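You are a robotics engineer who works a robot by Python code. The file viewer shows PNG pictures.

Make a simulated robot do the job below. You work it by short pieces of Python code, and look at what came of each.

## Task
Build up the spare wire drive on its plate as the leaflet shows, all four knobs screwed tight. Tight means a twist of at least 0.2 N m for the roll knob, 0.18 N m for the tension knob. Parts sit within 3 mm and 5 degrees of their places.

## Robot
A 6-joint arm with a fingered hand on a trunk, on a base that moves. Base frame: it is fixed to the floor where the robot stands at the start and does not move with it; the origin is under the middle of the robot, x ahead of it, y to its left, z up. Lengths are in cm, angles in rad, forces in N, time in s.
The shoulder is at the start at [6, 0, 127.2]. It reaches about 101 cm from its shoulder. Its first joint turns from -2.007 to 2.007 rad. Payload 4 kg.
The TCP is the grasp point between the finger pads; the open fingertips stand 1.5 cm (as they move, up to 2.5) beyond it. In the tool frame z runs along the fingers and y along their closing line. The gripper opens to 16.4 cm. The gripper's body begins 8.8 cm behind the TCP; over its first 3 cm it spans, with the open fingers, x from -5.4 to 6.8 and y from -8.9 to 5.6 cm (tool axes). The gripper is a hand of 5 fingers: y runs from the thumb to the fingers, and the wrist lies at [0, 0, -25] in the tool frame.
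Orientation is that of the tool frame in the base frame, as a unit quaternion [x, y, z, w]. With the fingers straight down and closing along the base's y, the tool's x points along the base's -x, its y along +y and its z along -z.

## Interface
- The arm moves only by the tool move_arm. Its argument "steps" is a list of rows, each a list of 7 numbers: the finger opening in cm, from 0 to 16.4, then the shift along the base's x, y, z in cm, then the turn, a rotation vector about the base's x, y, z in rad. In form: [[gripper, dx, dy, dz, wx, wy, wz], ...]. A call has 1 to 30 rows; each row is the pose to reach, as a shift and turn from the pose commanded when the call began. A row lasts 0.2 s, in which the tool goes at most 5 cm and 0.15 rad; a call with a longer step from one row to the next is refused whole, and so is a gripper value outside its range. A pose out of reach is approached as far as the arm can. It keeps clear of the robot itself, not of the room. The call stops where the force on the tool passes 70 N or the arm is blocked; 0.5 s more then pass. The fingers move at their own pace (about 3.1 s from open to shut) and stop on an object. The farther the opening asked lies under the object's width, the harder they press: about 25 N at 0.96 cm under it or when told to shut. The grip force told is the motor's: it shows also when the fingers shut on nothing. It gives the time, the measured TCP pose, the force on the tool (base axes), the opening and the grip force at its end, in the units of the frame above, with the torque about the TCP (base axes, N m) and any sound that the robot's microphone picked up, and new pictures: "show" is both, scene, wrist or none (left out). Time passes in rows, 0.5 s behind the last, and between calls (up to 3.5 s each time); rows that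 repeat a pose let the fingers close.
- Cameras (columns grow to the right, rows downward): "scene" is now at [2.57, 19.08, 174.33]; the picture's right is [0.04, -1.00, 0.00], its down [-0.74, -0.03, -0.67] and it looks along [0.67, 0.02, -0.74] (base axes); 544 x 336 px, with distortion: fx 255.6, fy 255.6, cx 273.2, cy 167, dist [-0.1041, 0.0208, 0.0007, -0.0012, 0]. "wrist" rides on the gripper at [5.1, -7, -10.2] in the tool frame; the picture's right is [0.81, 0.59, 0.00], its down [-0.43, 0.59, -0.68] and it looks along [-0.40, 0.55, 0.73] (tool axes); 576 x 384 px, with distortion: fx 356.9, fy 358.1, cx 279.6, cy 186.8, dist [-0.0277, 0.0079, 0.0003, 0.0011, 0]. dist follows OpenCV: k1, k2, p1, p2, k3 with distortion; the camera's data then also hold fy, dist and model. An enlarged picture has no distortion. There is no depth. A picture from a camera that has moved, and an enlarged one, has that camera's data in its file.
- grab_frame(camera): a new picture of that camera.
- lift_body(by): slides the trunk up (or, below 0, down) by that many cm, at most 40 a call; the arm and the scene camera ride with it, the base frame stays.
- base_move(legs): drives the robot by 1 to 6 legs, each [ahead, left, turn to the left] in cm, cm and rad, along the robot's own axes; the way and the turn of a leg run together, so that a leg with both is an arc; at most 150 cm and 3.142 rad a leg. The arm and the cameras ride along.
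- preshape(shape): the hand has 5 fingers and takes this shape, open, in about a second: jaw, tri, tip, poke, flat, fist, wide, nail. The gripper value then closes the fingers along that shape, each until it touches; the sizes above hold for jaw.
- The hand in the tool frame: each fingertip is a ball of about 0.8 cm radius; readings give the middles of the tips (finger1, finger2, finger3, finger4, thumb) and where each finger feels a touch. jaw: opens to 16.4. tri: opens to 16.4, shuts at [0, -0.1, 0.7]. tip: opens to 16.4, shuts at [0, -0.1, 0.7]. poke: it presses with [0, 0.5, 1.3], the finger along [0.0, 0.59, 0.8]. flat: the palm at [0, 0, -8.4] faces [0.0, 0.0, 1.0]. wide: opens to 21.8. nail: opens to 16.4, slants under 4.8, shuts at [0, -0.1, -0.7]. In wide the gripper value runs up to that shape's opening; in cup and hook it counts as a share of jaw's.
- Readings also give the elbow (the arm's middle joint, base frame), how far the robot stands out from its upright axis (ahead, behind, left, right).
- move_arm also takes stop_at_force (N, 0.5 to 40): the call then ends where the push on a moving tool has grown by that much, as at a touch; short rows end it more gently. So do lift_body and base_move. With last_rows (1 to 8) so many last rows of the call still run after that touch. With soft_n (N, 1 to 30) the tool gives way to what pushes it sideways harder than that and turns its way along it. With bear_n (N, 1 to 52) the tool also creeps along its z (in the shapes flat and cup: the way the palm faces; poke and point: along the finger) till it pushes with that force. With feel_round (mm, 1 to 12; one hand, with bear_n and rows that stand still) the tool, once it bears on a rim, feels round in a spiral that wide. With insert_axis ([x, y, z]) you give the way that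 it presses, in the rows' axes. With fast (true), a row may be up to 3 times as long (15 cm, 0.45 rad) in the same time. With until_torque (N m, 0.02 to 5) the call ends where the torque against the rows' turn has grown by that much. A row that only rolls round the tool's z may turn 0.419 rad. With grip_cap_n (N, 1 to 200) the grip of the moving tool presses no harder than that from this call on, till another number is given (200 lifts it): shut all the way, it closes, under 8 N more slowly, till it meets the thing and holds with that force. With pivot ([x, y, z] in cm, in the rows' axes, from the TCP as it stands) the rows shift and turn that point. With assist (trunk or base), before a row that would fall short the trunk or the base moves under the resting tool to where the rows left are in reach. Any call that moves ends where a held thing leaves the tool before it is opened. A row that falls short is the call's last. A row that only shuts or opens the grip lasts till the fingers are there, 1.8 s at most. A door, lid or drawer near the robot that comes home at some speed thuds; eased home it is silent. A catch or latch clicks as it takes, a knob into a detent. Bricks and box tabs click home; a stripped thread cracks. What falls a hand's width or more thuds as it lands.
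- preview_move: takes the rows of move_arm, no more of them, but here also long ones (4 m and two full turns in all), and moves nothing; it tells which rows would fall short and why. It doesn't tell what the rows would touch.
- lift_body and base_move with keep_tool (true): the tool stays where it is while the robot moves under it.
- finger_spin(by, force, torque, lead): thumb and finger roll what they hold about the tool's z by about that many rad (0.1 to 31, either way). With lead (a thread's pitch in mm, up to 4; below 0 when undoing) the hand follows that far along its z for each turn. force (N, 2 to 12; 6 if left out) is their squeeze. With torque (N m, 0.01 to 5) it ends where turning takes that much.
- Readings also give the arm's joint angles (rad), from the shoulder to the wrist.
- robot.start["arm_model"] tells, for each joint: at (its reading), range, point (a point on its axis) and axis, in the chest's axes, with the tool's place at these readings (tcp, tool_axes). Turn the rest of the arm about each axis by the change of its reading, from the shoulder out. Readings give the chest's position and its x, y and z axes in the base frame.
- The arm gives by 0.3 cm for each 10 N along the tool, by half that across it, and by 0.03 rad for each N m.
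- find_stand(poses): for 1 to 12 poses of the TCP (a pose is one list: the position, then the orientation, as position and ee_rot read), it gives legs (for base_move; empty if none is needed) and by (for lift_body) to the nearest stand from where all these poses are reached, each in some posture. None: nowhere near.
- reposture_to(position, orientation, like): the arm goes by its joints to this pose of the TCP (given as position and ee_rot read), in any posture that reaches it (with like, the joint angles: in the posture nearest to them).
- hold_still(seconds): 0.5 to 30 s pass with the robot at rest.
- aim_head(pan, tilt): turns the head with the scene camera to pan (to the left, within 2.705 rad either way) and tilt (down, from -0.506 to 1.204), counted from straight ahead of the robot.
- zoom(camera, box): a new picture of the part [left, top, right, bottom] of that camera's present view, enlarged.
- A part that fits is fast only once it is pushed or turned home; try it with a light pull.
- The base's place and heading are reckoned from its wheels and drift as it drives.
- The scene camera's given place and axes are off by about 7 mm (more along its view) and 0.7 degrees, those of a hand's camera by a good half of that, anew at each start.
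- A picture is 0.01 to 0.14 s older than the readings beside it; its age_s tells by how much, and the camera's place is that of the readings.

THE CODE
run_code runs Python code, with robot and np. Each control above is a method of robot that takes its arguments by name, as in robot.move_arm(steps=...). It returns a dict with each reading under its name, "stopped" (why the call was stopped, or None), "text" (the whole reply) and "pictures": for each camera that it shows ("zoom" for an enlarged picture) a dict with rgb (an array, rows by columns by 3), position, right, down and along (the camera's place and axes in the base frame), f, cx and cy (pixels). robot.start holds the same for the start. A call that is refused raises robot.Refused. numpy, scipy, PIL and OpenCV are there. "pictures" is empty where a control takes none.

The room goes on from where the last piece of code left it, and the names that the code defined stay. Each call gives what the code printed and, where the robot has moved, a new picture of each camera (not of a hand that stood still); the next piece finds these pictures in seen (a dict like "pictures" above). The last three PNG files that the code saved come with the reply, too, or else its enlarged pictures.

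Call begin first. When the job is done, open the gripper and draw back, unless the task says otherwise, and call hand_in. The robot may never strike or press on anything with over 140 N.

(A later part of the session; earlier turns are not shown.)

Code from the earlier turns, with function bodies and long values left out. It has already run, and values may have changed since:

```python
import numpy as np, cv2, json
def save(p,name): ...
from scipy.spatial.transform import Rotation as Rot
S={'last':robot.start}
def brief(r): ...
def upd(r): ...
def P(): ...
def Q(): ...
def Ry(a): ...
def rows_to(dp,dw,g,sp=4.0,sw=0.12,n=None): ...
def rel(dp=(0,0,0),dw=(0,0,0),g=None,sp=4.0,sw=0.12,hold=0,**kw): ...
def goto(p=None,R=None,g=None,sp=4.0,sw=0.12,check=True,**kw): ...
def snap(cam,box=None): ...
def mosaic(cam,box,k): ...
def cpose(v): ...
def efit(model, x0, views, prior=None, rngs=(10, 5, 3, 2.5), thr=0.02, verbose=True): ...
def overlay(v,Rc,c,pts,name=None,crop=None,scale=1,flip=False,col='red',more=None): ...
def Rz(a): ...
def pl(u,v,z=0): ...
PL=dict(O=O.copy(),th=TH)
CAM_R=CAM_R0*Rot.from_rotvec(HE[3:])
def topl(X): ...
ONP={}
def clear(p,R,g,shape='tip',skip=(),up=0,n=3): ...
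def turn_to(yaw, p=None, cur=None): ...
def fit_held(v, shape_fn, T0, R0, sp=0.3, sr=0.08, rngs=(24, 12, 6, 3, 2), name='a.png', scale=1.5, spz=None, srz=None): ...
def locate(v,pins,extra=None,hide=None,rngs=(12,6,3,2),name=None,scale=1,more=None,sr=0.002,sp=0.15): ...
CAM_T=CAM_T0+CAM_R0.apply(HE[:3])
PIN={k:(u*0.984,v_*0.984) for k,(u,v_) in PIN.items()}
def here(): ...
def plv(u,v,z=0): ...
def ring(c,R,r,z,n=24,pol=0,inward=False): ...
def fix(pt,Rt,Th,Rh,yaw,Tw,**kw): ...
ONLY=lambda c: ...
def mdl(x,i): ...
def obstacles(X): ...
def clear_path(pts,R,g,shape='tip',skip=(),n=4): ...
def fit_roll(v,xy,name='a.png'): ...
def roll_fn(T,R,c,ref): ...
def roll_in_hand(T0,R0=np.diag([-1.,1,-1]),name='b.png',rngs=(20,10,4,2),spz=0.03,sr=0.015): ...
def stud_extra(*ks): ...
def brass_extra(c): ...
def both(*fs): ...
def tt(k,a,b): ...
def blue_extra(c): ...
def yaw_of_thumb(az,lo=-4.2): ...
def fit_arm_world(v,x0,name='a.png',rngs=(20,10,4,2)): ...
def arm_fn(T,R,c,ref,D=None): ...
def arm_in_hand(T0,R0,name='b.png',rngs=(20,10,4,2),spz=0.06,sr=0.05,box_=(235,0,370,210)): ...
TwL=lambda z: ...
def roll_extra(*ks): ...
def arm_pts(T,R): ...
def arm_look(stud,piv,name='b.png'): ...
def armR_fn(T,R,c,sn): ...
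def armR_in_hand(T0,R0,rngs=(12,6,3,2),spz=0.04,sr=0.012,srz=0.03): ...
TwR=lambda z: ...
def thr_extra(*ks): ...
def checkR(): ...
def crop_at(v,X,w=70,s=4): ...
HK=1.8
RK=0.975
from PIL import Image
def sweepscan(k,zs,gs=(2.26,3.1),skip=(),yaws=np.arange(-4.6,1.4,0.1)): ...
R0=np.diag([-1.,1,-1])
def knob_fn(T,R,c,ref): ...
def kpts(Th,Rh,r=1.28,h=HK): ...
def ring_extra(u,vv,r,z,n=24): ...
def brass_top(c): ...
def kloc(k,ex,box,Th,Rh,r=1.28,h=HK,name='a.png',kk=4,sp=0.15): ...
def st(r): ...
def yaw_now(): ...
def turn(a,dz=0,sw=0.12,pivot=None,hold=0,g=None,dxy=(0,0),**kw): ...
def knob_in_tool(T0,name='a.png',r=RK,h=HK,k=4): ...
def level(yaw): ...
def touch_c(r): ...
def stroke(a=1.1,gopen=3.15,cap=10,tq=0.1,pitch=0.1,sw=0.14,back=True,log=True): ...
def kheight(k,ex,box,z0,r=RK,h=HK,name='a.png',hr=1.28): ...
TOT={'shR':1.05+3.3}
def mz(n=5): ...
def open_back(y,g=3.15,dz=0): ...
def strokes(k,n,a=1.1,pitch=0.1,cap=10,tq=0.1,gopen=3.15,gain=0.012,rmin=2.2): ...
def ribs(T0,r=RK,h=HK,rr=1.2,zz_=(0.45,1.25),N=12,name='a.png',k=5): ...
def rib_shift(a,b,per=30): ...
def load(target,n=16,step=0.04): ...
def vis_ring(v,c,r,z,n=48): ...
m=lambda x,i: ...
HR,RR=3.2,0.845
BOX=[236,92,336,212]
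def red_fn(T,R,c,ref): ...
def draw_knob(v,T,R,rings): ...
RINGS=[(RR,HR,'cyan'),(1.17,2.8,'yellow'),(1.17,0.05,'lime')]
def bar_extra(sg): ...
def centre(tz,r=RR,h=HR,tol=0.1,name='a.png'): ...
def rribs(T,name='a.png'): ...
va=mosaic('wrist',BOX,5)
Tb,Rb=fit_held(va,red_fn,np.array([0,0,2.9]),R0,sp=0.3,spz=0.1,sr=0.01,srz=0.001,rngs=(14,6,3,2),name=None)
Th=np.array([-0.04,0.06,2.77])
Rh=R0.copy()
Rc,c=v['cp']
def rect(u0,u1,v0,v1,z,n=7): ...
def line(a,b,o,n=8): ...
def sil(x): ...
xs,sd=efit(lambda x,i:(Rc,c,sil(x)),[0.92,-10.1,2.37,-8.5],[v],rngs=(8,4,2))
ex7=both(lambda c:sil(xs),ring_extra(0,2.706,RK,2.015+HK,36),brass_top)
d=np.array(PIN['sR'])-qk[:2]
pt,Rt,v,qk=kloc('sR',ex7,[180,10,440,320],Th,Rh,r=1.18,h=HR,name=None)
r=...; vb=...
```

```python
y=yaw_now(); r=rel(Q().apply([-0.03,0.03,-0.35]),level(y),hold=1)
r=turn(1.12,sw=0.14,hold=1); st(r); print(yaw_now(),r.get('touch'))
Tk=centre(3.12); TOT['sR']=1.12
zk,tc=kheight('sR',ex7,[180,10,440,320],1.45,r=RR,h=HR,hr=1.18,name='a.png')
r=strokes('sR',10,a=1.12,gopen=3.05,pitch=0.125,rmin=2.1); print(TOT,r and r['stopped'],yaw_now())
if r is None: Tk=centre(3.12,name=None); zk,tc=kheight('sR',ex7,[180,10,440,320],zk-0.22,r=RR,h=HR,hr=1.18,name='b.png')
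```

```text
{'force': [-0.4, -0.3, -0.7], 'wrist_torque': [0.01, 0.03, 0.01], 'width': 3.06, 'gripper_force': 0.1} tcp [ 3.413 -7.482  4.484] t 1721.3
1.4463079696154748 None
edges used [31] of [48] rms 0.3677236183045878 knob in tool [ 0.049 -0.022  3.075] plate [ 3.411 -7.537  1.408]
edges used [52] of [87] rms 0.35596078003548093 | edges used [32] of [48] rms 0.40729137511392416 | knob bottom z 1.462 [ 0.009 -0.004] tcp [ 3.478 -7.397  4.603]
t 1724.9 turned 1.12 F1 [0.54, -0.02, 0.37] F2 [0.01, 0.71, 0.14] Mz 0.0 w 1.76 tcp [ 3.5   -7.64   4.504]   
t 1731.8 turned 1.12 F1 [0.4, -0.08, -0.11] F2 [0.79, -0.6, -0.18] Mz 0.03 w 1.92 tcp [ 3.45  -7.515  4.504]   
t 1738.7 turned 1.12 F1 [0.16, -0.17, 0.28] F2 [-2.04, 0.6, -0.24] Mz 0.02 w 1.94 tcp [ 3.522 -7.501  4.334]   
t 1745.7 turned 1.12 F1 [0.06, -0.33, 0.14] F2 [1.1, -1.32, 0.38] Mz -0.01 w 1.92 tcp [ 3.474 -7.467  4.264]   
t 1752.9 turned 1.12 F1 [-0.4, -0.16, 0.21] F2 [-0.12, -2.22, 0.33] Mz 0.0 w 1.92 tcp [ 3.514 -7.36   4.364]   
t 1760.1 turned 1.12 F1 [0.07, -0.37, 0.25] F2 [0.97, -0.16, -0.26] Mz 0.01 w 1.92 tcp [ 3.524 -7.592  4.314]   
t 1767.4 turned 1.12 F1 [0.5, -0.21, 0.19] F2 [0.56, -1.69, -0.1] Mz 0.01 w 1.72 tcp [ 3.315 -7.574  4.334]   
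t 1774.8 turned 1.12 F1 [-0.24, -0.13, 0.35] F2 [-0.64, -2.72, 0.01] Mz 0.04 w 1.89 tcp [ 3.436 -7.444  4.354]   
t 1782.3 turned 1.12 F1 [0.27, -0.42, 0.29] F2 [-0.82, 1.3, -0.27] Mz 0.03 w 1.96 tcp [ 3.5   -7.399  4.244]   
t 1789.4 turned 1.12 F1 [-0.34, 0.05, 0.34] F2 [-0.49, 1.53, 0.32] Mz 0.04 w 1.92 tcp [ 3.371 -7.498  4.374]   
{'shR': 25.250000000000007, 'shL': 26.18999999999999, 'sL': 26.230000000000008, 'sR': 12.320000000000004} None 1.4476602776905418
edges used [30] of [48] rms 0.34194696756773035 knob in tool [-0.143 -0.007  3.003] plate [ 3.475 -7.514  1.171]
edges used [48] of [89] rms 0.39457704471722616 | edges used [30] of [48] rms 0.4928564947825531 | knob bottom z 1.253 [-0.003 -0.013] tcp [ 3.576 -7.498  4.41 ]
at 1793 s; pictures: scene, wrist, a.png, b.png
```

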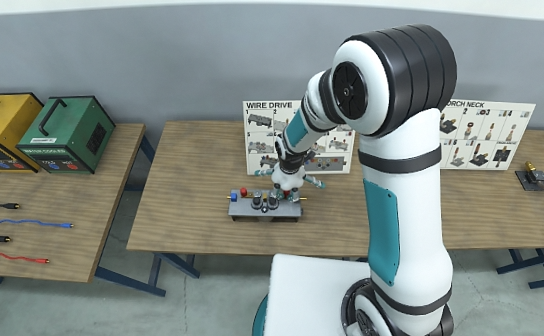

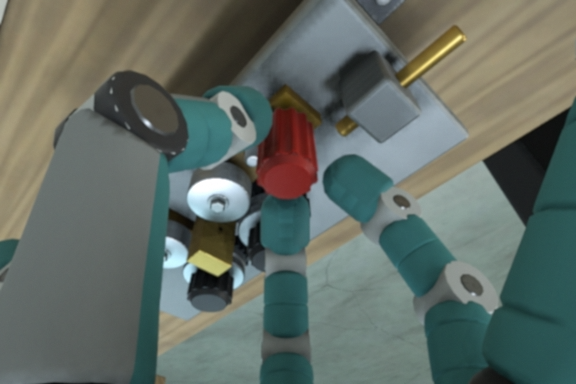

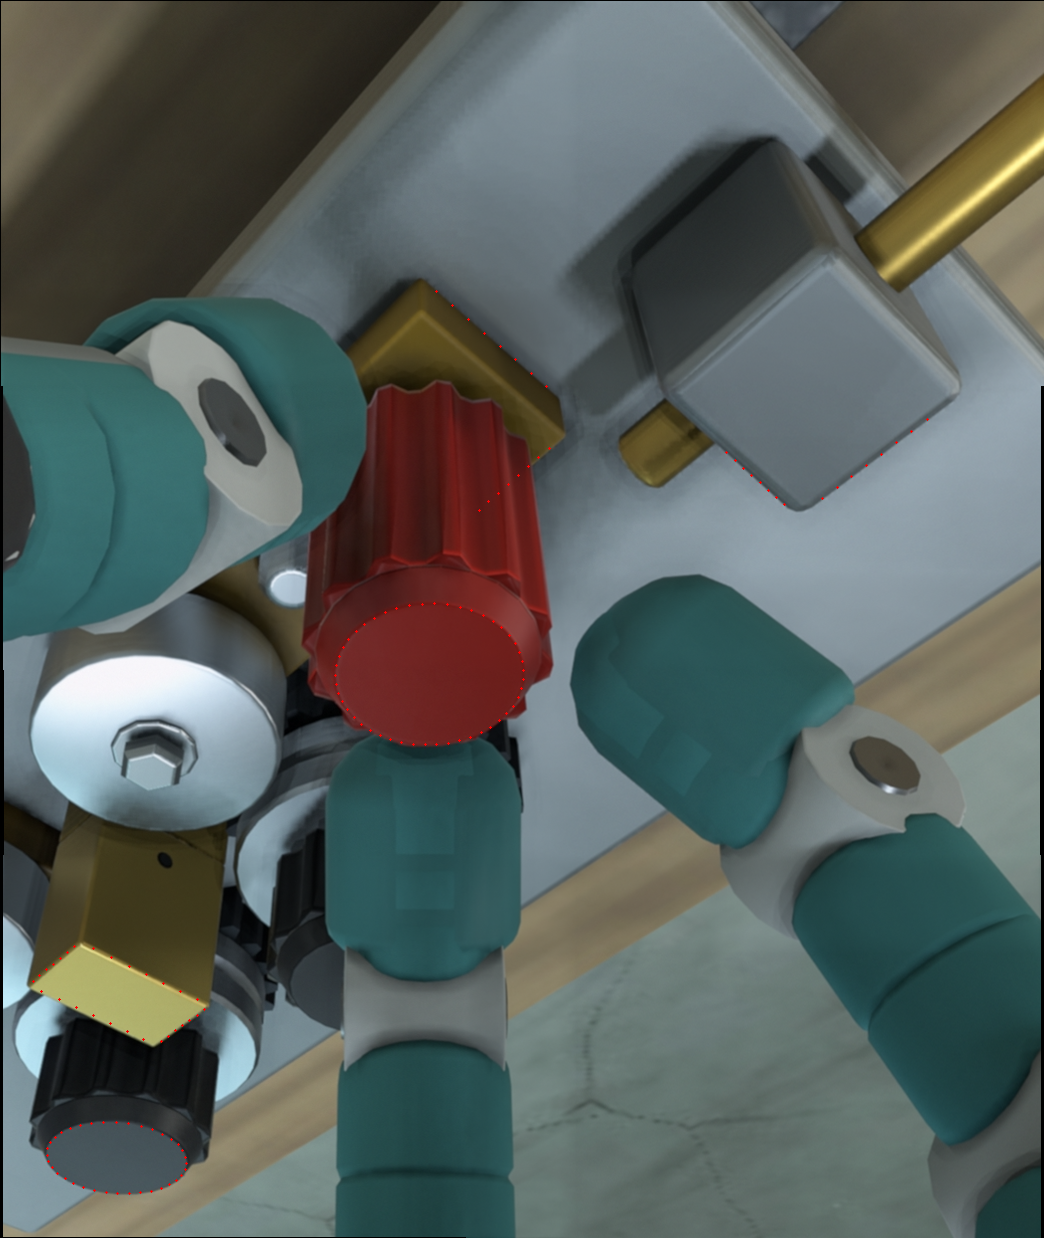

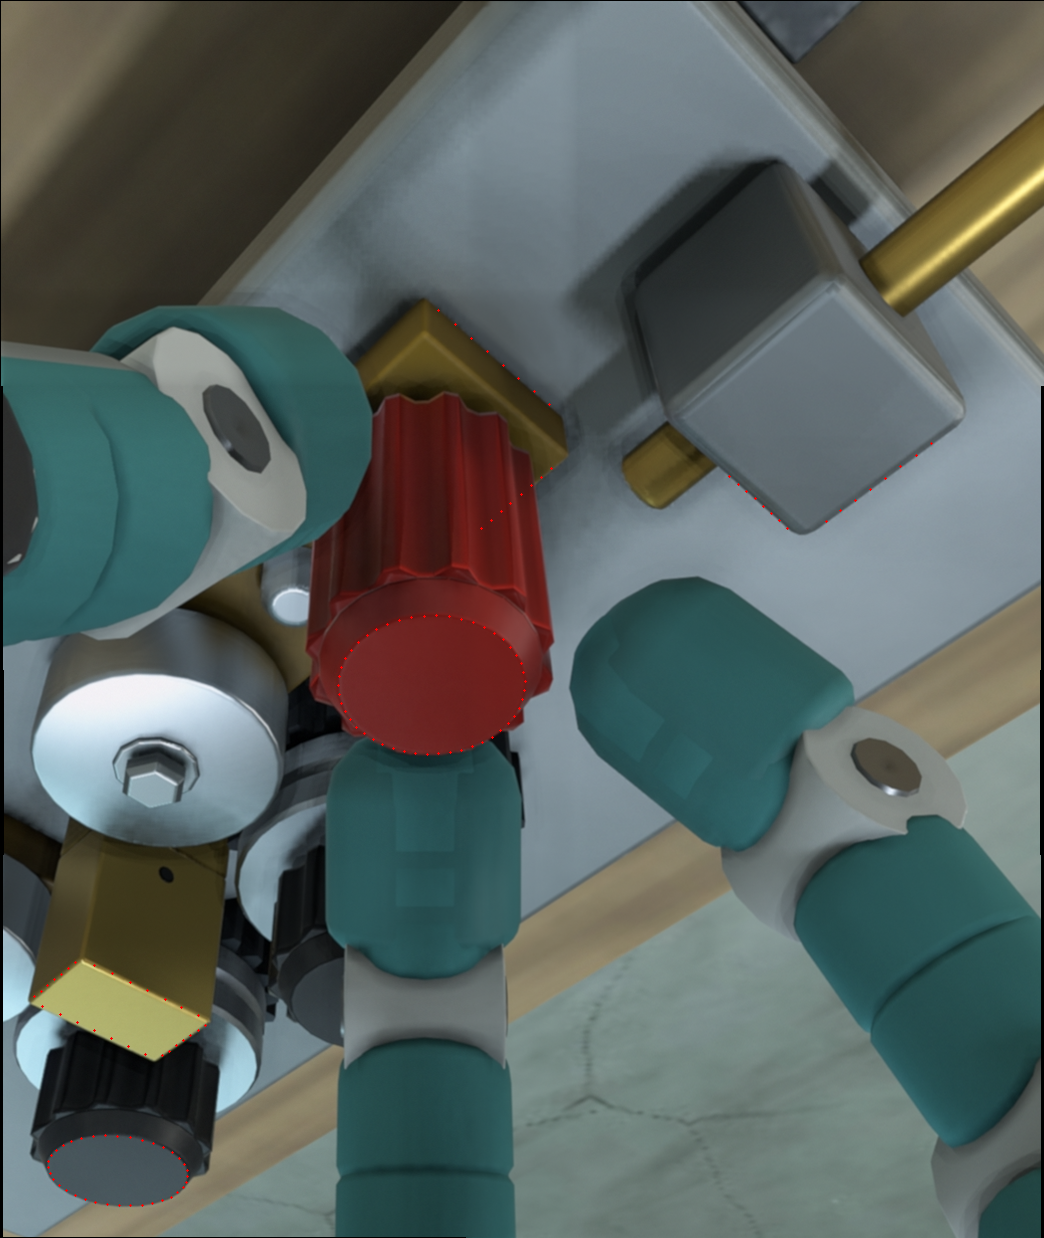

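```python
r=strokes('sR',10,a=1.12,gopen=3.05,pitch=0.115,rmin=2.1); print(TOT,r and r['stopped'],yaw_now())
if r is None:
    Tk=centre(3.12,name=None); zk,tc=kheight('sR',ex7,[180,10,440,320],zk-0.22,r=RR,h=HR,hr=1.18,name='b.png')
    r=strokes('sR',12,a=1.12,gopen=3.05,pitch=0.1,rmin=2.1); print(TOT,r and r['stopped'],yaw_now())
if r is not None: print(r.get('touch'),r['force'],r['wrist_torque'])
```

```text
t 1797.9 turned 1.12 F1 [-0.43, 0.21, 0.08] F2 [-1.54, -0.62, 0.17] Mz 0.02 w 2.16 tcp [ 3.596 -7.578  4.424]   
t 1805.3 turned 1.12 F1 [-0.12, 0.15, 0.17] F2 [-1.56, -2.22, 0.37] Mz 0.01 w 1.92 tcp [ 3.562 -7.495  4.344]   
t 1812.6 turned 1.12 F1 [0.45, -0.34, 0.35] F2 [-0.91, -0.14, 0.02] Mz 0.02 w 1.85 tcp [ 3.388 -7.54   4.294]   
t 1820.4 turned 1.11 F1 [-0.2, -0.17, 0.28] F2 [0.02, -0.2, 1.05] Mz 0.02 w 2.04 tcp [ 3.547 -7.564  4.474]   
t 1828.1 turned 1.12 F1 [-0.47, -0.03, 0.1] F2 [-0.48, 0.63, -0.78] Mz 0.02 w 2.02 tcp [ 3.456 -7.566  4.304]   
t 1835.4 turned 1.12 F1 [0.67, -0.5, 0.21] F2 [-0.25, -0.82, 0.07] Mz 0.0 w 1.96 tcp [ 3.479 -7.528  4.254]   
t 1842.7 turned 1.12 F1 [0.41, -0.24, 0.25] F2 [-0.06, 0.61, -0.28] Mz 0.02 w 1.91 tcp [ 3.497 -7.559  4.294]   
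t 1849.7 turned 1.12 F1 [-0.24, -0.53, 0.09] F2 [-0.63, 1.35, 0.02] Mz 0.01 w 1.79 tcp [ 3.395 -7.581  4.324]   
t 1856.7 turned 1.12 F1 [0.08, -0.37, 0.16] F2 [0.39, -0.85, -0.28] Mz 0.02 w 1.86 tcp [ 3.508 -7.54   4.354]   
t 1863.8 turned 1.12 F1 [-0.07, 0.06, 0.34] F2 [0.27, 0.42, -0.04] Mz 0.03 w 1.99 tcp [ 3.502 -7.5    4.224]   
{'shR': 25.250000000000007, 'shL': 26.18999999999999, 'sL': 26.230000000000008, 'sR': 23.520000000000014} None 1.44913709201614
edges used [28] of [48] rms 0.3521733053081836 knob in tool [-0.103 -0.118  3.158] plate [ 3.523 -7.568  1.055]
edges used [46] of [89] rms 0.44361758590444705 | edges used [26] of [48] rms 0.38459573092643073 | knob bottom z 1.029 [-0.004 -0.007] tcp [ 3.442 -7.453  4.272]
t 1871.4 turned 1.12 F1 [-0.68, -0.07, 0.34] F2 [-1.1, 0.17, 0.33] Mz 0.04 w 1.9 tcp [ 3.424 -7.473  4.184]   
t 1878.7 turned 1.12 F1 [0.16, 0.01, 0.0] F2 [-0.15, -1.33, -0.41] Mz 0.01 w 1.69 tcp [ 3.591 -7.517  4.204]   
t 1886.1 turned 1.12 F1 [-1.0, -0.39, 0.26] F2 [1.08, -0.19, 0.02] Mz 0.02 w 1.86 tcp [ 3.471 -7.507  4.144]   
t 1893.3 turned 0.99 F1 [-0.16, 0.16, -0.09] F2 [-1.6, -0.3, 0.3] Mz 0.1 w 1.85 tcp [ 3.61  -7.408  4.104] stopped in row 8: the torque grew by the amount asked; the commanded pose is now the measured one  
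{'shR': 25.250000000000007, 'shL': 26.18999999999999, 'sL': 26.230000000000008, 'sR': 26.880000000000017} stopped in row 8: the torque grew by the amount asked; the commanded pose is now the measured one 0.4559915819809459
[None, [0.81, 0.74, 0.75], [-0.55, 0.73, 0.55], None, [-0.03, -1.23, 0.61]] [-1.6, -0.3, 0.3] [0.05, -0.01, 0.1]
at 1893 s; pictures: scene, wrist, b.png
```

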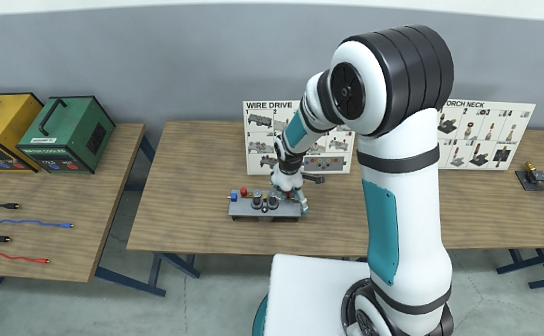

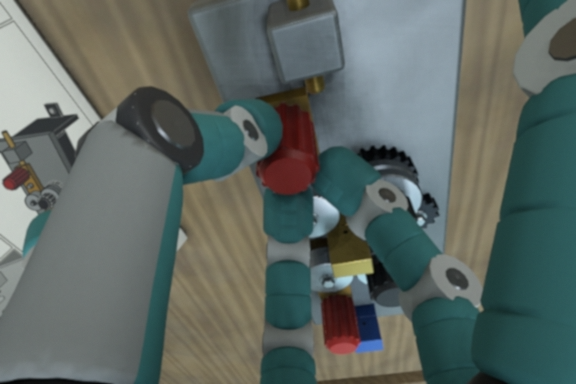

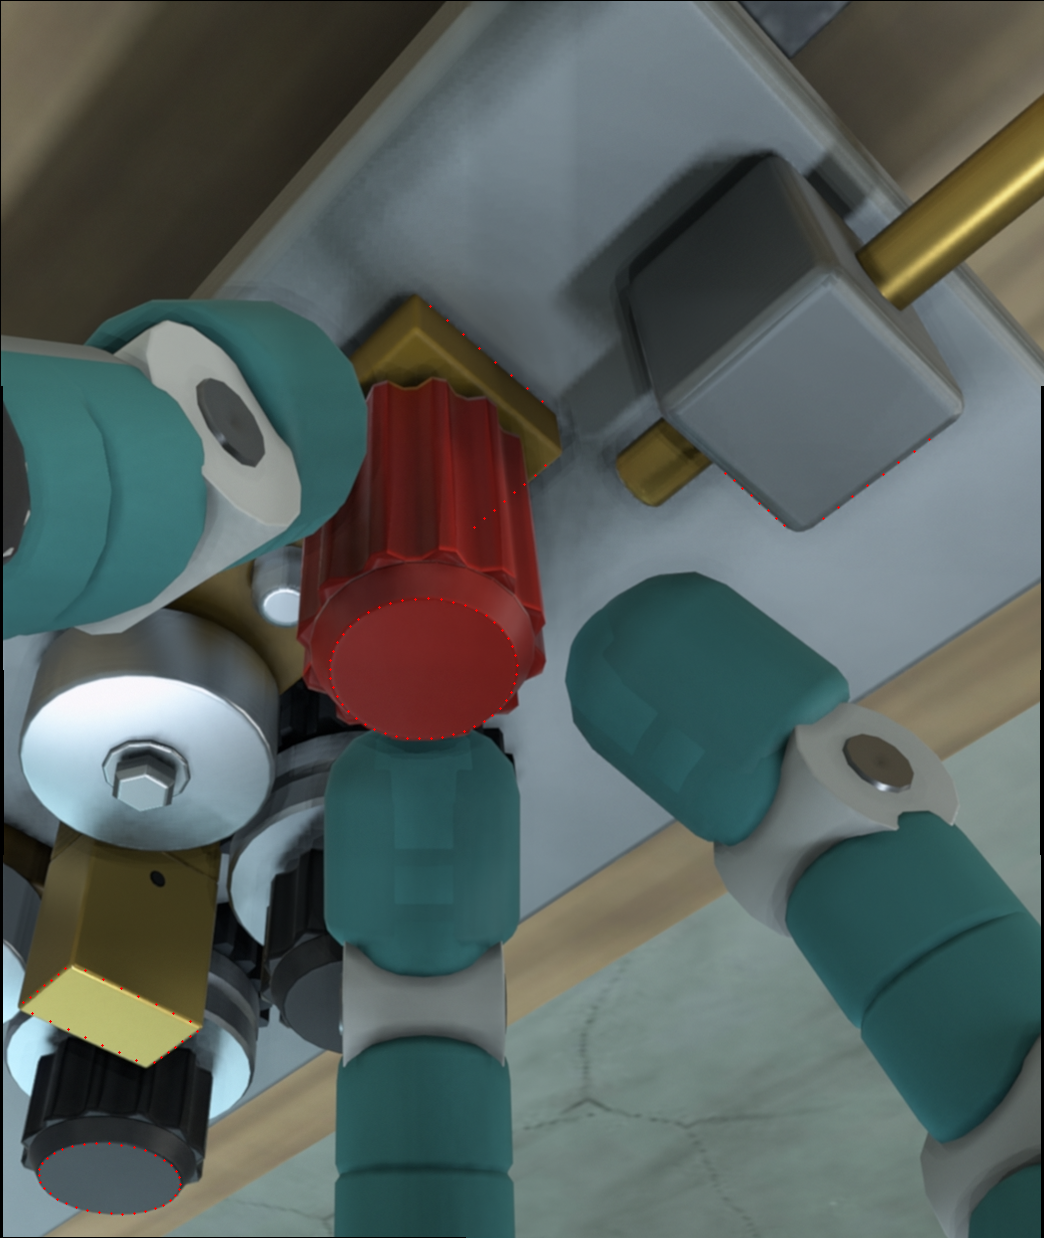

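```python
r=open_back(1.42,g=3.1); Tk=centre(3.1,name=None); A=rribs([0,0,3.1]); yA=yaw_now(); m0,f0,r=mz(3); print(m0,f0)
def load(target,n=16,step=0.04,fmax=6.5):
    r=upd(robot.move_arm(steps=[[0,0,0,0,0,0,0]]*6,grip_cap_n=200)); S['g']=0; st(r)
    y0=yaw_now(); top=0
    for i in range(n):
        r=turn(-step,sw=step/2,until_torque=0.2); m,f,r2=mz(2); print('turned %.3f'%((y0-yaw_now()+np.pi)%(2*np.pi)-np.pi),r['wrist_torque'][2],'M',m-m0,'F',f,[t is not None for t in r2['touch']],r['stopped'] or '',r.get('heard') or '')
        top=max(top,(m-m0)[2])
        if (m-m0)[2]>target or r.get('heard') or np.hypot(*f[:2])>fmax or (m-m0)[2]<top-0.1: break
    m,f,r2=mz(4); print('held',m-m0,f,r2['touch'])
load(0.26,n=25,step=0.04)
print(yaw_now())
r=open_back(yA,g=3.1); B=rribs(A['T'],name='b.png'); rib_shift(A,B)
```

```text
edges used [27] of [48] rms 0.3092175362656905 knob in tool [0.126 0.084 3.205] plate [ 3.498 -7.484  0.939]
knob in tool [-0.076 -0.016  3.1  ] rib phase -5.4 deg yaw 1.421
[ 0.007  0.02  -0.01 ] [-0.15  0.06  0.07]
{'mean force': [0.53, 0.47, 0.4], 'force': [1.4, 1.2, 0.8], 'wrist_torque': [0.01, 0.01, 0.01], 'width': 1.75, 'gripper_force': 25.5} tcp [ 3.525 -7.582  4.044] t 1901.3
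turned 0.043 0.03 M [ 0.018 -0.06   0.08 ] F [ 1.49   0.245 -0.08 ] [False, True, True, False, True]  
turned 0.077 0.05 M [-0.002 -0.04   0.05 ] F [-0.545 -0.265 -0.08 ] [False, True, True, False, True]  
turned 0.121 0.08 M [-0.002 -0.03   0.07 ] F [-0.575 -0.835  0.115] [False, True, True, False, True]  
turned 0.162 0.12 M [-0.017 -0.04   0.135] F [ 0.405 -2.755  0.005] [False, True, True, False, True]  
turned 0.197 0.12 M [-0.012 -0.045  0.17 ] F [ 0.515 -3.925 -0.125] [False, True, True, False, True]  
turned 0.236 0.17 M [-0.002 -0.02   0.17 ] F [-0.09  -3.655 -0.125] [False, True, True, False, True]  
turned 0.275 0.17 M [-0.052 -0.045  0.18 ] F [ 0.44  -3.72   0.075] [False, True, True, False, True]  
turned 0.317 0.15 M [-0.017 -0.05   0.175] F [-0.28 -3.17 -0.13] [False, True, True, False, True]  
turned 0.356 0.16 M [-0.057 -0.05   0.195] F [-0.315 -3.93   0.115] [False, True, True, False, True]  
turned 0.393 0.2 M [-0.027 -0.04   0.2  ] F [-1.67  -3.525  0.02 ] [False, True, True, False, True]  
turned 0.437 0.2 M [-0.042 -0.07   0.185] F [-0.22  -1.48   0.075] [False, True, True, False, True]  
turned 0.480 0.16 M [-0.012 -0.05   0.175] F [-0.465  1.95   0.26 ] [False, True, True, False, True]  
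turned 0.520 0.2 M [-0.017 -0.035  0.19 ] F [0.715 4.455 0.075] [False, True, True, False, True]  
turned 0.558 0.19 M [-0.012 -0.025  0.185] F [-1.395  4.235  0.27 ] [False, True, True, False, True]  
turned 0.594 0.17 M [-0.002 -0.055  0.22 ] F [ 1.37  3.8  -0.09] [False, True, True, False, True]  
turned 0.636 0.18 M [ 0.003 -0.045  0.25 ] F [ 0.96   3.795 -0.295] [False, True, True, False, True]  
turned 0.673 0.22 M [ 0.013 -0.06   0.21 ] F [0.555 3.92  0.065] [False, True, True, False, True]  
turned 0.717 0.19 M [ 0.008 -0.035  0.23 ] F [ 1.525  1.875 -0.025] [False, True, True, False, True]  
turned 0.750 0.24 M [-0.002 -0.06   0.26 ] F [2.165 1.5   0.165] [False, True, True, False, True]  
turned 0.796 0.25 M [ 0.018 -0.06   0.265] F [ 2.555  1.3   -0.05 ] [False, True, True, False, True]  
held [-0.012 -0.042  0.263] [ 2.558  1.105 -0.018] [None, [0.68, 0.87, 0.58], [-0.65, 0.77, 0.6], None, [0.02, -1.19, 0.57]]
0.626416839827919
knob in tool [ 0.084 -0.048  3.093] rib phase -14.3 deg yaw 1.425
knob turned clockwise by -10.2 deg (mod 30) corr 0.97
at 1941 s; pictures: scene, wrist, a.png, b.png
```

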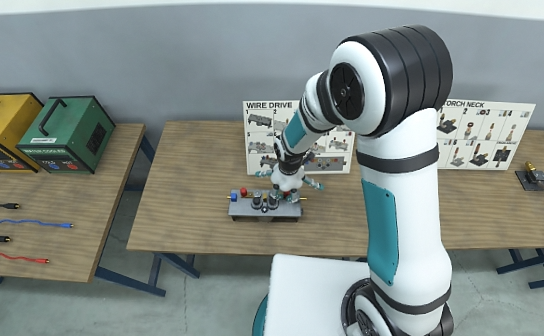

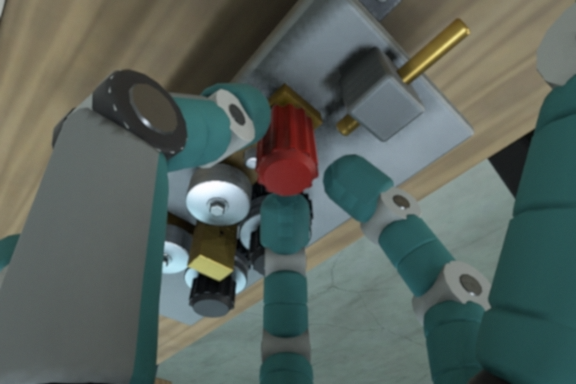

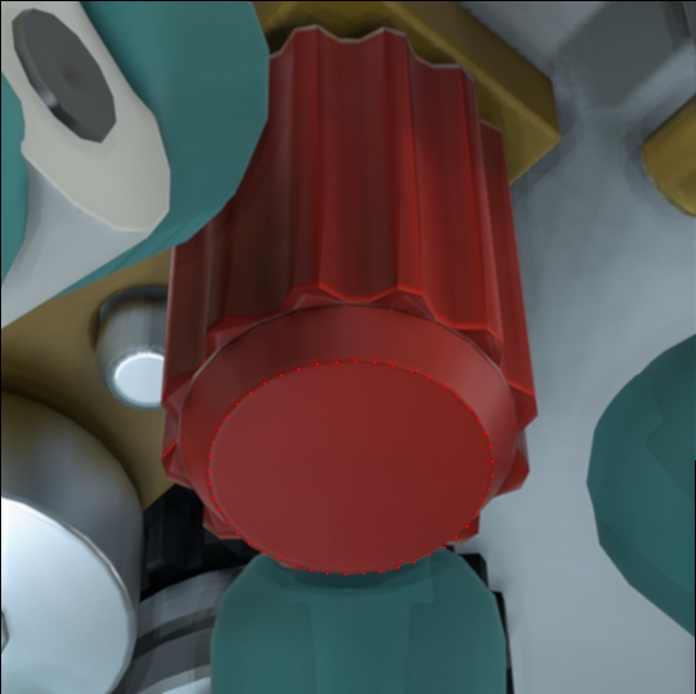

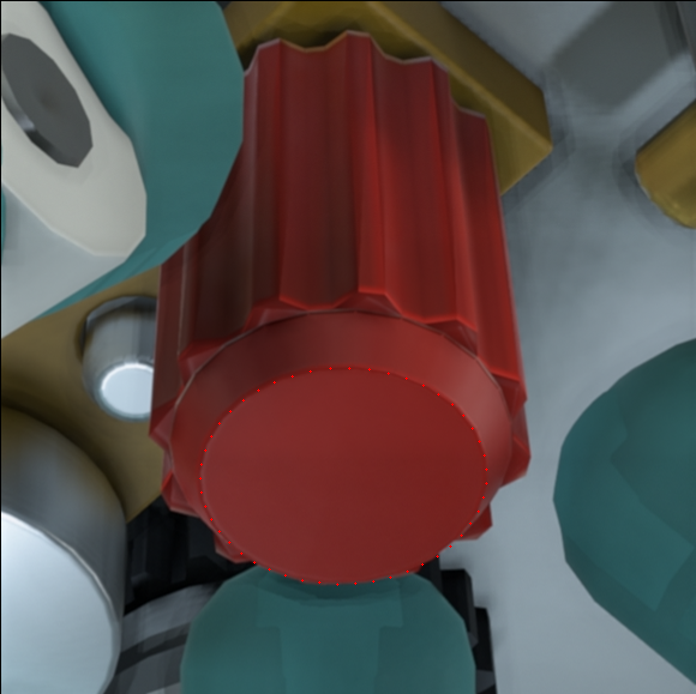

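```python
Tk=centre(3.1,name=None); A=rribs([0,0,3.1]); yA=yaw_now(); m0=np.zeros(3)
load(0.21,n=16,step=0.04)
r=open_back(yA,g=3.1); B=rribs(A['T'],name='b.png'); rib_shift(A,B)
zk,tc=kheight('sR',ex7,[180,10,440,320],0.93,r=RR,h=HR,hr=1.18,name='a.png')
```

```text
edges used [35] of [48] rms 0.39777209994242474 knob in tool [ 0.089 -0.056  3.08 ] plate [ 3.484 -7.578  0.894]
knob in tool [ 0.096 -0.058  3.077] rib phase -14.6 deg yaw 1.425
{'mean force': [0.89, 0.25, 0.18], 'force': [2.0, 0.4, 0.4], 'wrist_torque': [-0.01, -0.02, -0.05], 'width': 1.59, 'gripper_force': 25.5} tcp [ 3.456 -7.325  4.054] t 1942.8
turned 0.041 0.01 M [ 0.     0.005 -0.065] F [-2.34  0.66  0.06] [False, True, True, False, True]  
turned 0.080 0.01 M [0.015 0.035 0.005] F [-2.09   4.05   0.135] [False, True, True, False, True]  
turned 0.115 0.0 M [ 0.04 -0.03  0.07] F [-0.31  4.48 -0.12] [False, True, True, False, True]  
turned 0.152 0.06 M [ 0.015 -0.005  0.09 ] F [-1.805  4.445  0.11 ] [False, True, True, False, True]  
turned 0.192 0.2 M [ 0.015 -0.02   0.18 ] F [-0.53  3.79 -0.04] [False, True, True, False, True]  
turned 0.228 0.22 M [0.015 0.01  0.215] F [-2.11   3.875  0.505] [False, True, True, False, True]  
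held [0.01  0.005 0.253] [-2.103  3.287  0.045] [None, [0.63, 0.81, 0.72], [-0.69, 0.84, 0.59], None, [-0.04, -1.18, 0.64]]
knob in tool [ 0.081 -0.005  3.097] rib phase -13.9 deg yaw 1.421
knob turned clockwise by 0.7 deg (mod 30) corr 0.99
edges used [50] of [89] rms 0.4072970700863503 | edges used [29] of [48] rms 0.40567453446628565 | knob bottom z 0.963 [ 0.001 -0.007] tcp [ 3.479 -7.351  4.087]
at 1958 s; pictures: scene, wrist, b.png, a.png
```

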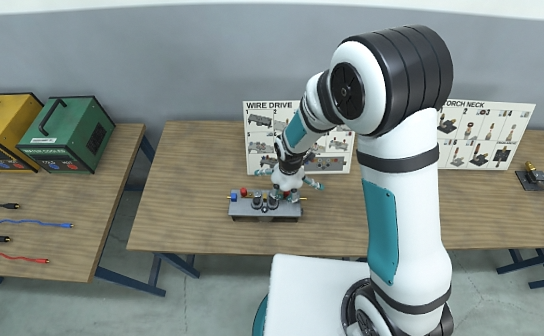

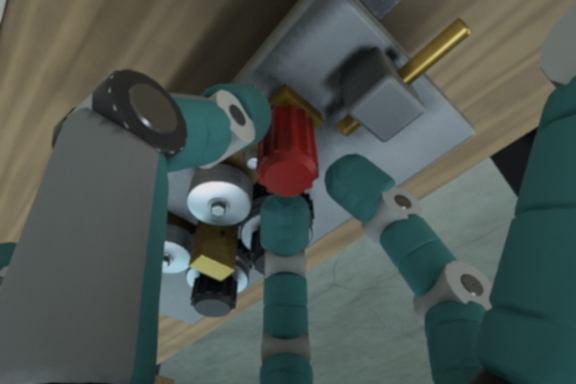

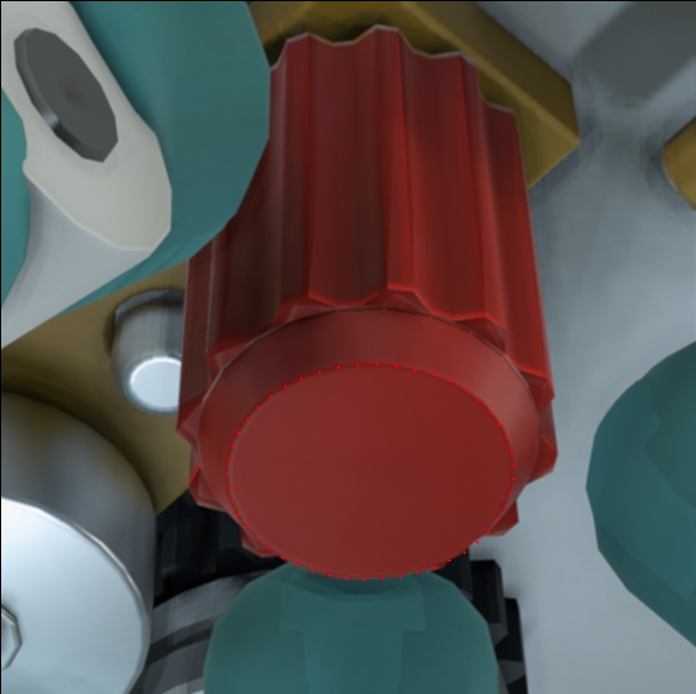

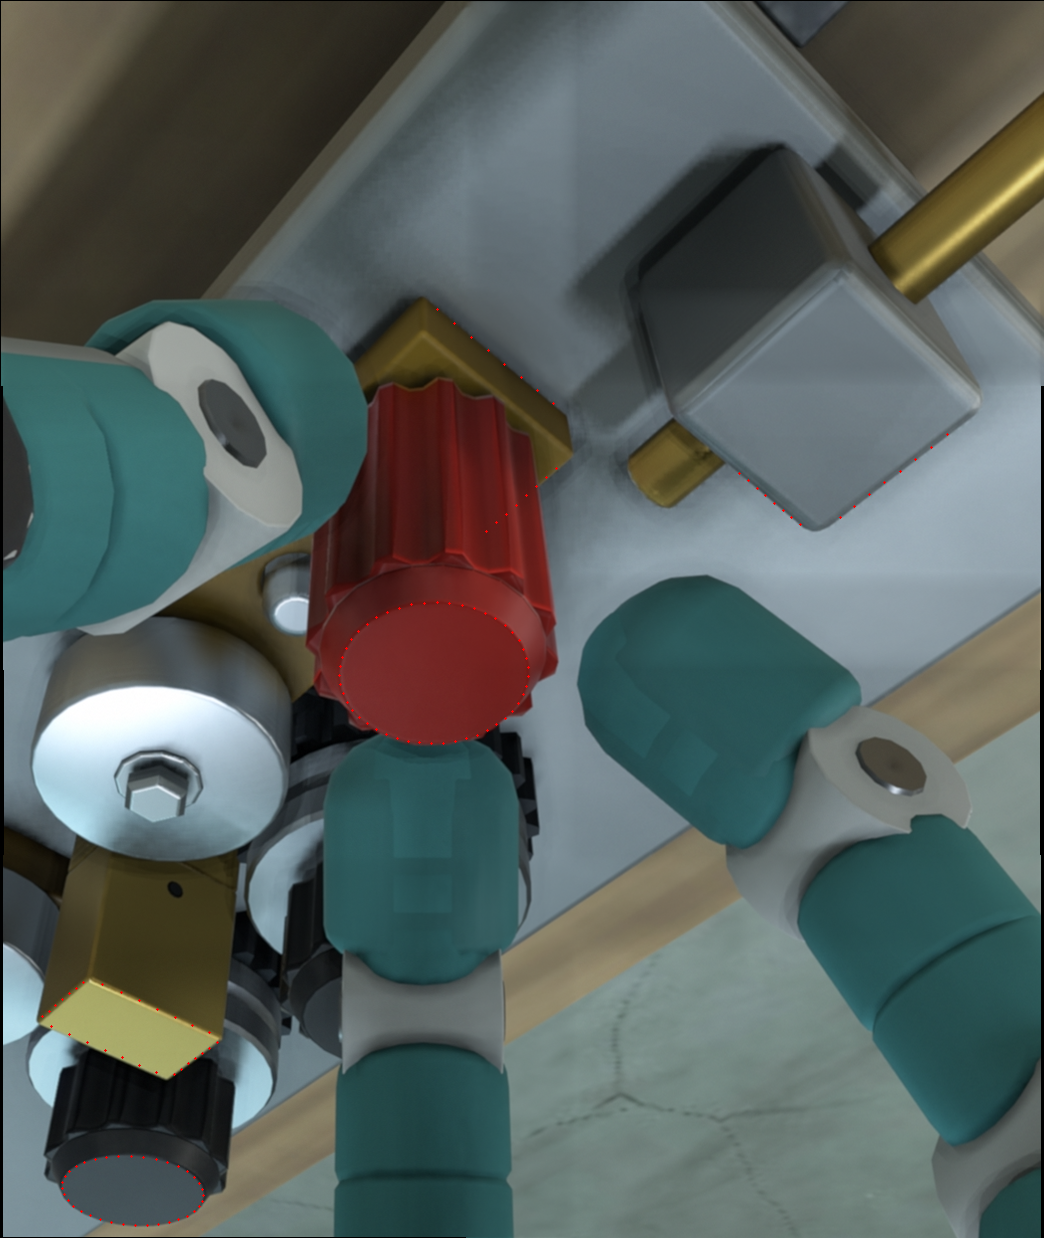

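```python
r=rel([0,0,8],sp=1.0); st(r)
ONP['redR']=('cyl',*PIN['sR'],0.8,1.18,2.95); ONP['redRtop']=('cyl',*PIN['sR'],3.75,0.95,0.4)
r=turn_to(-0.85,np.array([70,10,105.])); brief(r)
for tilt in(0.3,0.4,0.5):
    R=Rot.from_rotvec([0,-tilt,0])*Ry(-0.85)
    for d in(19,22):
        cam=pl(2,-5,2)-d*R.apply(CAM_R.apply([0,-0.25,1])/np.hypot(0.25,1)); p=cam-R.apply(CAM_T)
        print(tilt,d,p,cam,clear(p,R,3.1),robot.preview_move(steps=rows_to(p-P(),(R*Q().inv()).as_rotvec(),3.1,4,0.12))['text'][:60])
```

```text
{'force': [0.0, 0.2, -0.3], 'wrist_torque': [0.01, -0.03, 0.02], 'width': 3.12, 'gripper_force': 0.1} tcp [ 3.49  -7.519 11.964] t 1960.4
{'stopped': None, 'time_s': 1964.5, 'position': [70.01, 9.9, 105.12], 'ee_rot': [0.415, 0.91, -0.003, -0.002], 'force': [-0.3, -0.5, 0.2], 'wrist_torque': [0.0, 0.01, 0.0], 'width': 3.12, 'gripper_force': 0.0, 'joint angles': [-0.469, 0.195, 0.0, 2.342, 0.0, 0.607, -0.264]}
0.3 19 [69.727 16.077 99.06 ] [ 58.903  15.055 105.779] [(3.45, 'knobRtop', 'f2'), (3.8, 'knobR', 'f2'), (4.22, 'redRtop', 'f3')] every row is in reach
fingertips at the last pose, as now be
0.3 22 [ 67.586  15.942 101.158] [ 56.762  14.919 107.877] [(5.61, 'knobRtop', 'f2'), (5.93, 'knobR', 'f2'), (6.73, 'brass', 'f2')] every row is in reach
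fingertips at the last pose, as now be
0.4 19 [69.085 16.077 98.755] [ 57.645  15.055 104.36 ] [(3.21, 'knobRtop', 'f2'), (3.56, 'knobR', 'f2'), (4.12, 'brass', 'f2')] every row is in reach
fingertips at the last pose, as now be
0.4 22 [ 66.746  15.942 100.628] [ 55.305  14.919 106.233] [(5.33, 'knobRtop', 'f2'), (5.62, 'knobR', 'f2'), (6.54, 'shR', 'f2')] every row is in reach
fingertips at the last pose, as now be
0.5 19 [68.477 16.077 98.386] [ 56.535  15.055 102.821] [(2.92, 'knobRtop', 'f2'), (3.27, 'knobR', 'f2'), (4.0, 'shR', 'f2')] every row is in reach
fingertips at the last pose, as now be
0.5 22 [ 65.962  15.942 100.017] [ 54.02   14.919 104.451] [(5.09, 'knobRtop', 'f2'), (5.33, 'knobR', 'f2'), (6.34, 'shR', 'f2')] would fall short: row 4, 5 (row 4: joint 3 at its end (1 is
at 1964 s; pictures: scene, wrist
```

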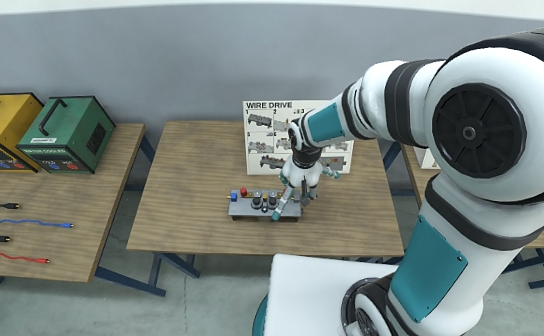

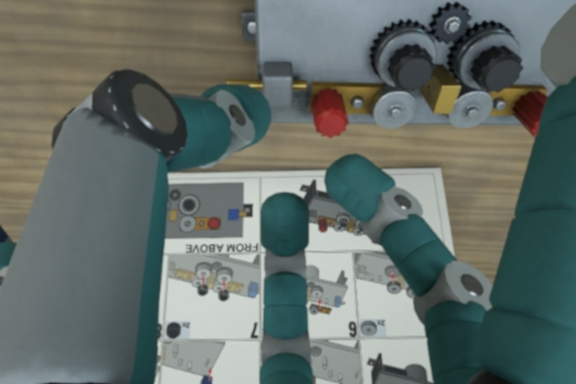

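```python
R=Rot.from_rotvec([0,-0.35,0])*Ry(-0.85)
cam=pl(1.5,0,2)-26*R.apply(CAM_R.apply([0,-0.36,1])/np.hypot(0.36,1)); p=cam-R.apply(CAM_T); print(p,clear_path([P(),p],R,3.1))
r=goto(p,R,g=3.1,sp=2.5,hold=1)
v=mosaic('wrist',[100,0,480,130],4)
ex8=both(ring_extra(0,-2.706,RK,2.015+HK,36),ring_extra(0,2.706,RK,2.015+HK,36),ring_extra(3.452,2.704,1.48,1.98,36),ring_extra(3.452,-2.704,1.48,1.98,36),brass_top)
pt,Rt=locate(v,[],extra=ex8,sp=0.4,sr=0.004,rngs=(30,20,10,5,2))
Rc,c=v['cp']
for k in('sL','sR'):
    x,sd=efit(lambda x,i:(Rc,c,ring(pl(PIN[k][0]+x[1],PIN[k][1]+x[2],x[0]),np.eye(3),RR,0,n=36)),[4.15,0,0],[v],prior=lambda x:np.array([(x[0]-4.15)/0.3,x[1]/0.03,x[2]/0.1]),rngs=(10,5,3,2)); print(k,'top',x)
save(v,'b.png'); Image.open('b.png').rotate(180).save('b.png')
overlay(v,Rc,c,ex8(c)+ring(pl(*PIN['sL'],4.15),np.eye(3),RR,0)+ring(pl(*PIN['sR'],4.15),np.eye(3),RR,0)+blue_extra(c),'a.png',scale=1); Image.open('a.png').rotate(180).save('a.png')
```

```text
[ 65.063  20.918 105.42 ] [(9.56, 'redRtop', 'f2'), (9.71, 'knobRtop', 'f1'), (9.84, 'knobR', 'f1'), (9.89, 'redR', 'f2')]
edges used [80] of [159] rms 0.4569103942394525
locate dx [-0.147  0.041  0.089  0.003  0.01   0.007] sd [0.024 0.024 0.02  0.002 0.002 0.001]
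edges used [28] of [36] rms 0.2351739178960136
sL top [4.177 0.002 0.027]
edges used [2] of [36] rms 0.11918666926082018
sR top [4.155 0.001 0.022]
at 1967 s; pictures: scene, wrist, b.png, a.png
```

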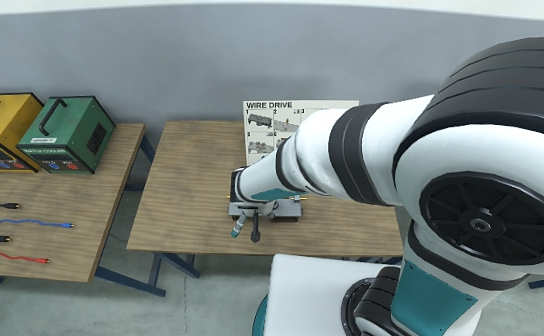

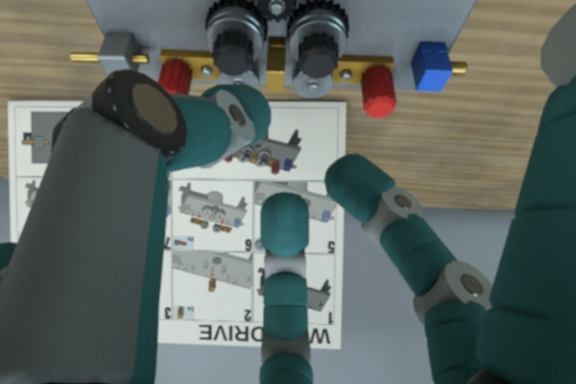

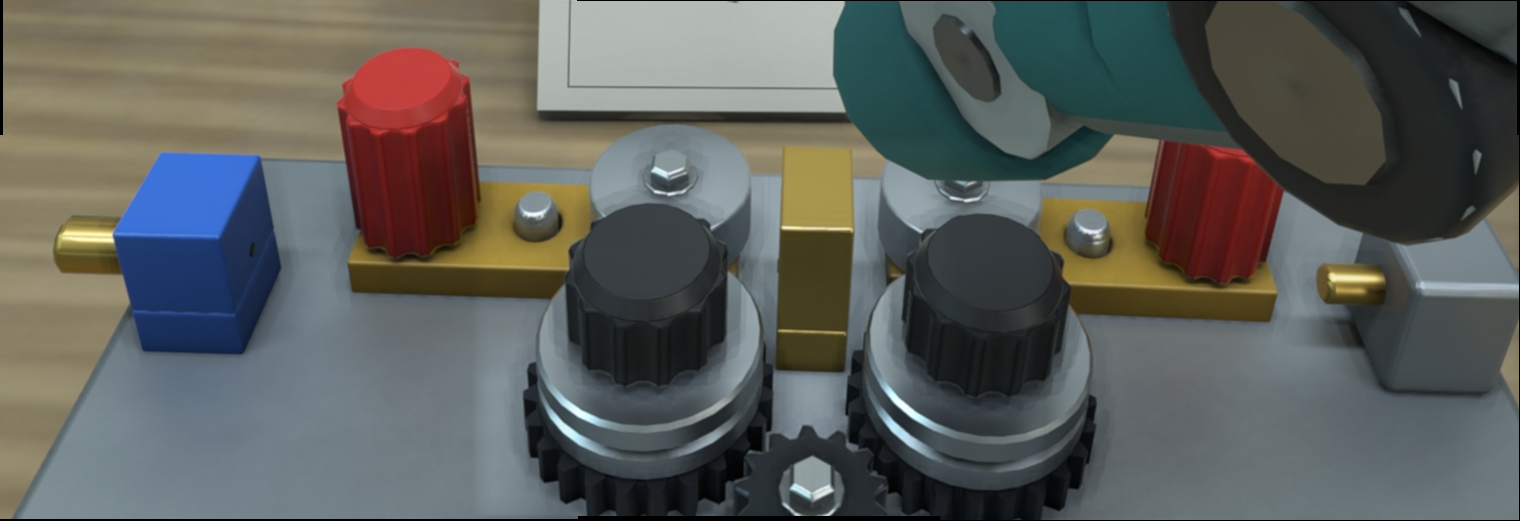

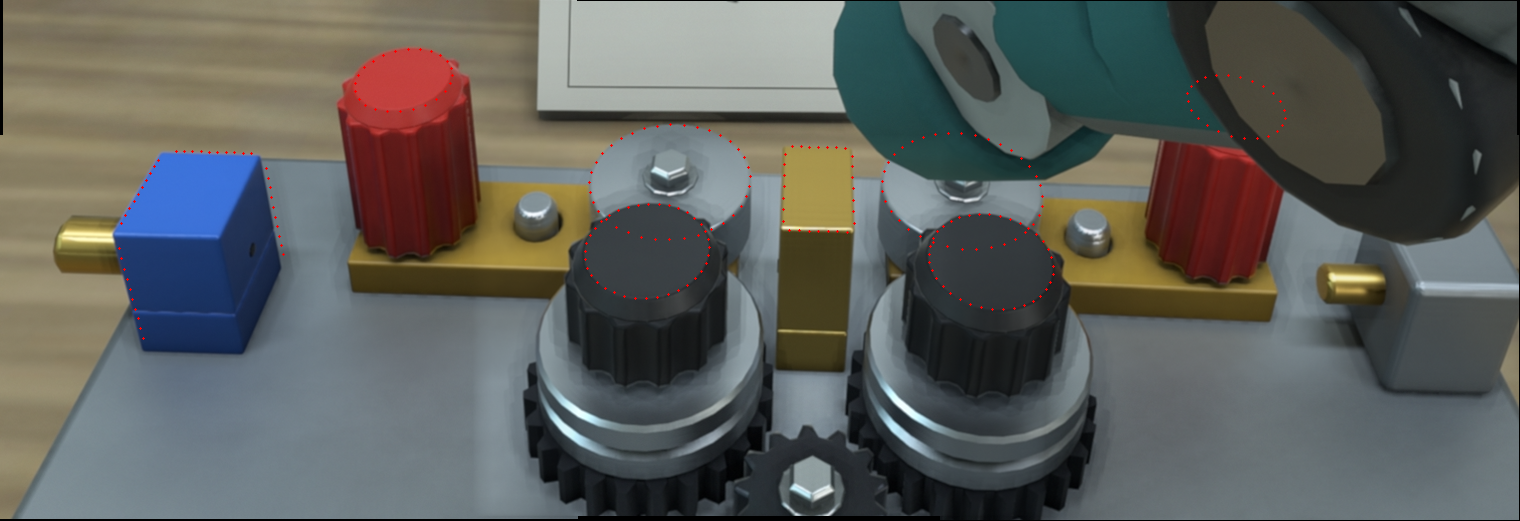

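```python
r=goto(np.array([68,14,112.]),Ry(-0.85),sp=3)
r=goto(np.array([70,-14,116.]),Ry(-0.85),sp=3.5)
r=rel(g=16.4,hold=4); print(r['width'],r['position'],r.get('touch'),r.get('heard'))
r=upd(robot.base_move(legs=[[-12,0,0]])); print(r['stopped'],r['robot x, y, heading'],r['position'])
r=upd(robot.hold_still(seconds=2)); print(r.get('heard'),r['mean force'])
s=snap('scene'); Image.fromarray(s['rgb']).resize((1088,672)).save('s.png')
Rc,c=cpose(s) if False else (np.array([s['right'],s['down'],s['along']]).T,np.array(s['position']))
X=Rc.T@(pl(1,0,1)-c); u=[s['cx']+s['f']*X[0]/X[2],s['cy']+s['f']*X[1]/X[2]]
a=robot.zoom(camera='scene',box=[int(u[0]-45),int(u[1]-28),int(u[0]+45),int(u[1]+28)]); im=Image.fromarray(a['pictures']['zoom']['rgb']); im.resize((1088,int(1088*im.height/im.width))).save('a.png')
```

```text
16.41 [70.16, -13.92, 116.11] None None
None [19.33, -5.88, -0.021] [58.64, -13.88, 116.22]
None [0.0, -0.11, 0.07]
at 1977 s; pictures: scene, wrist, s.png, a.png
```

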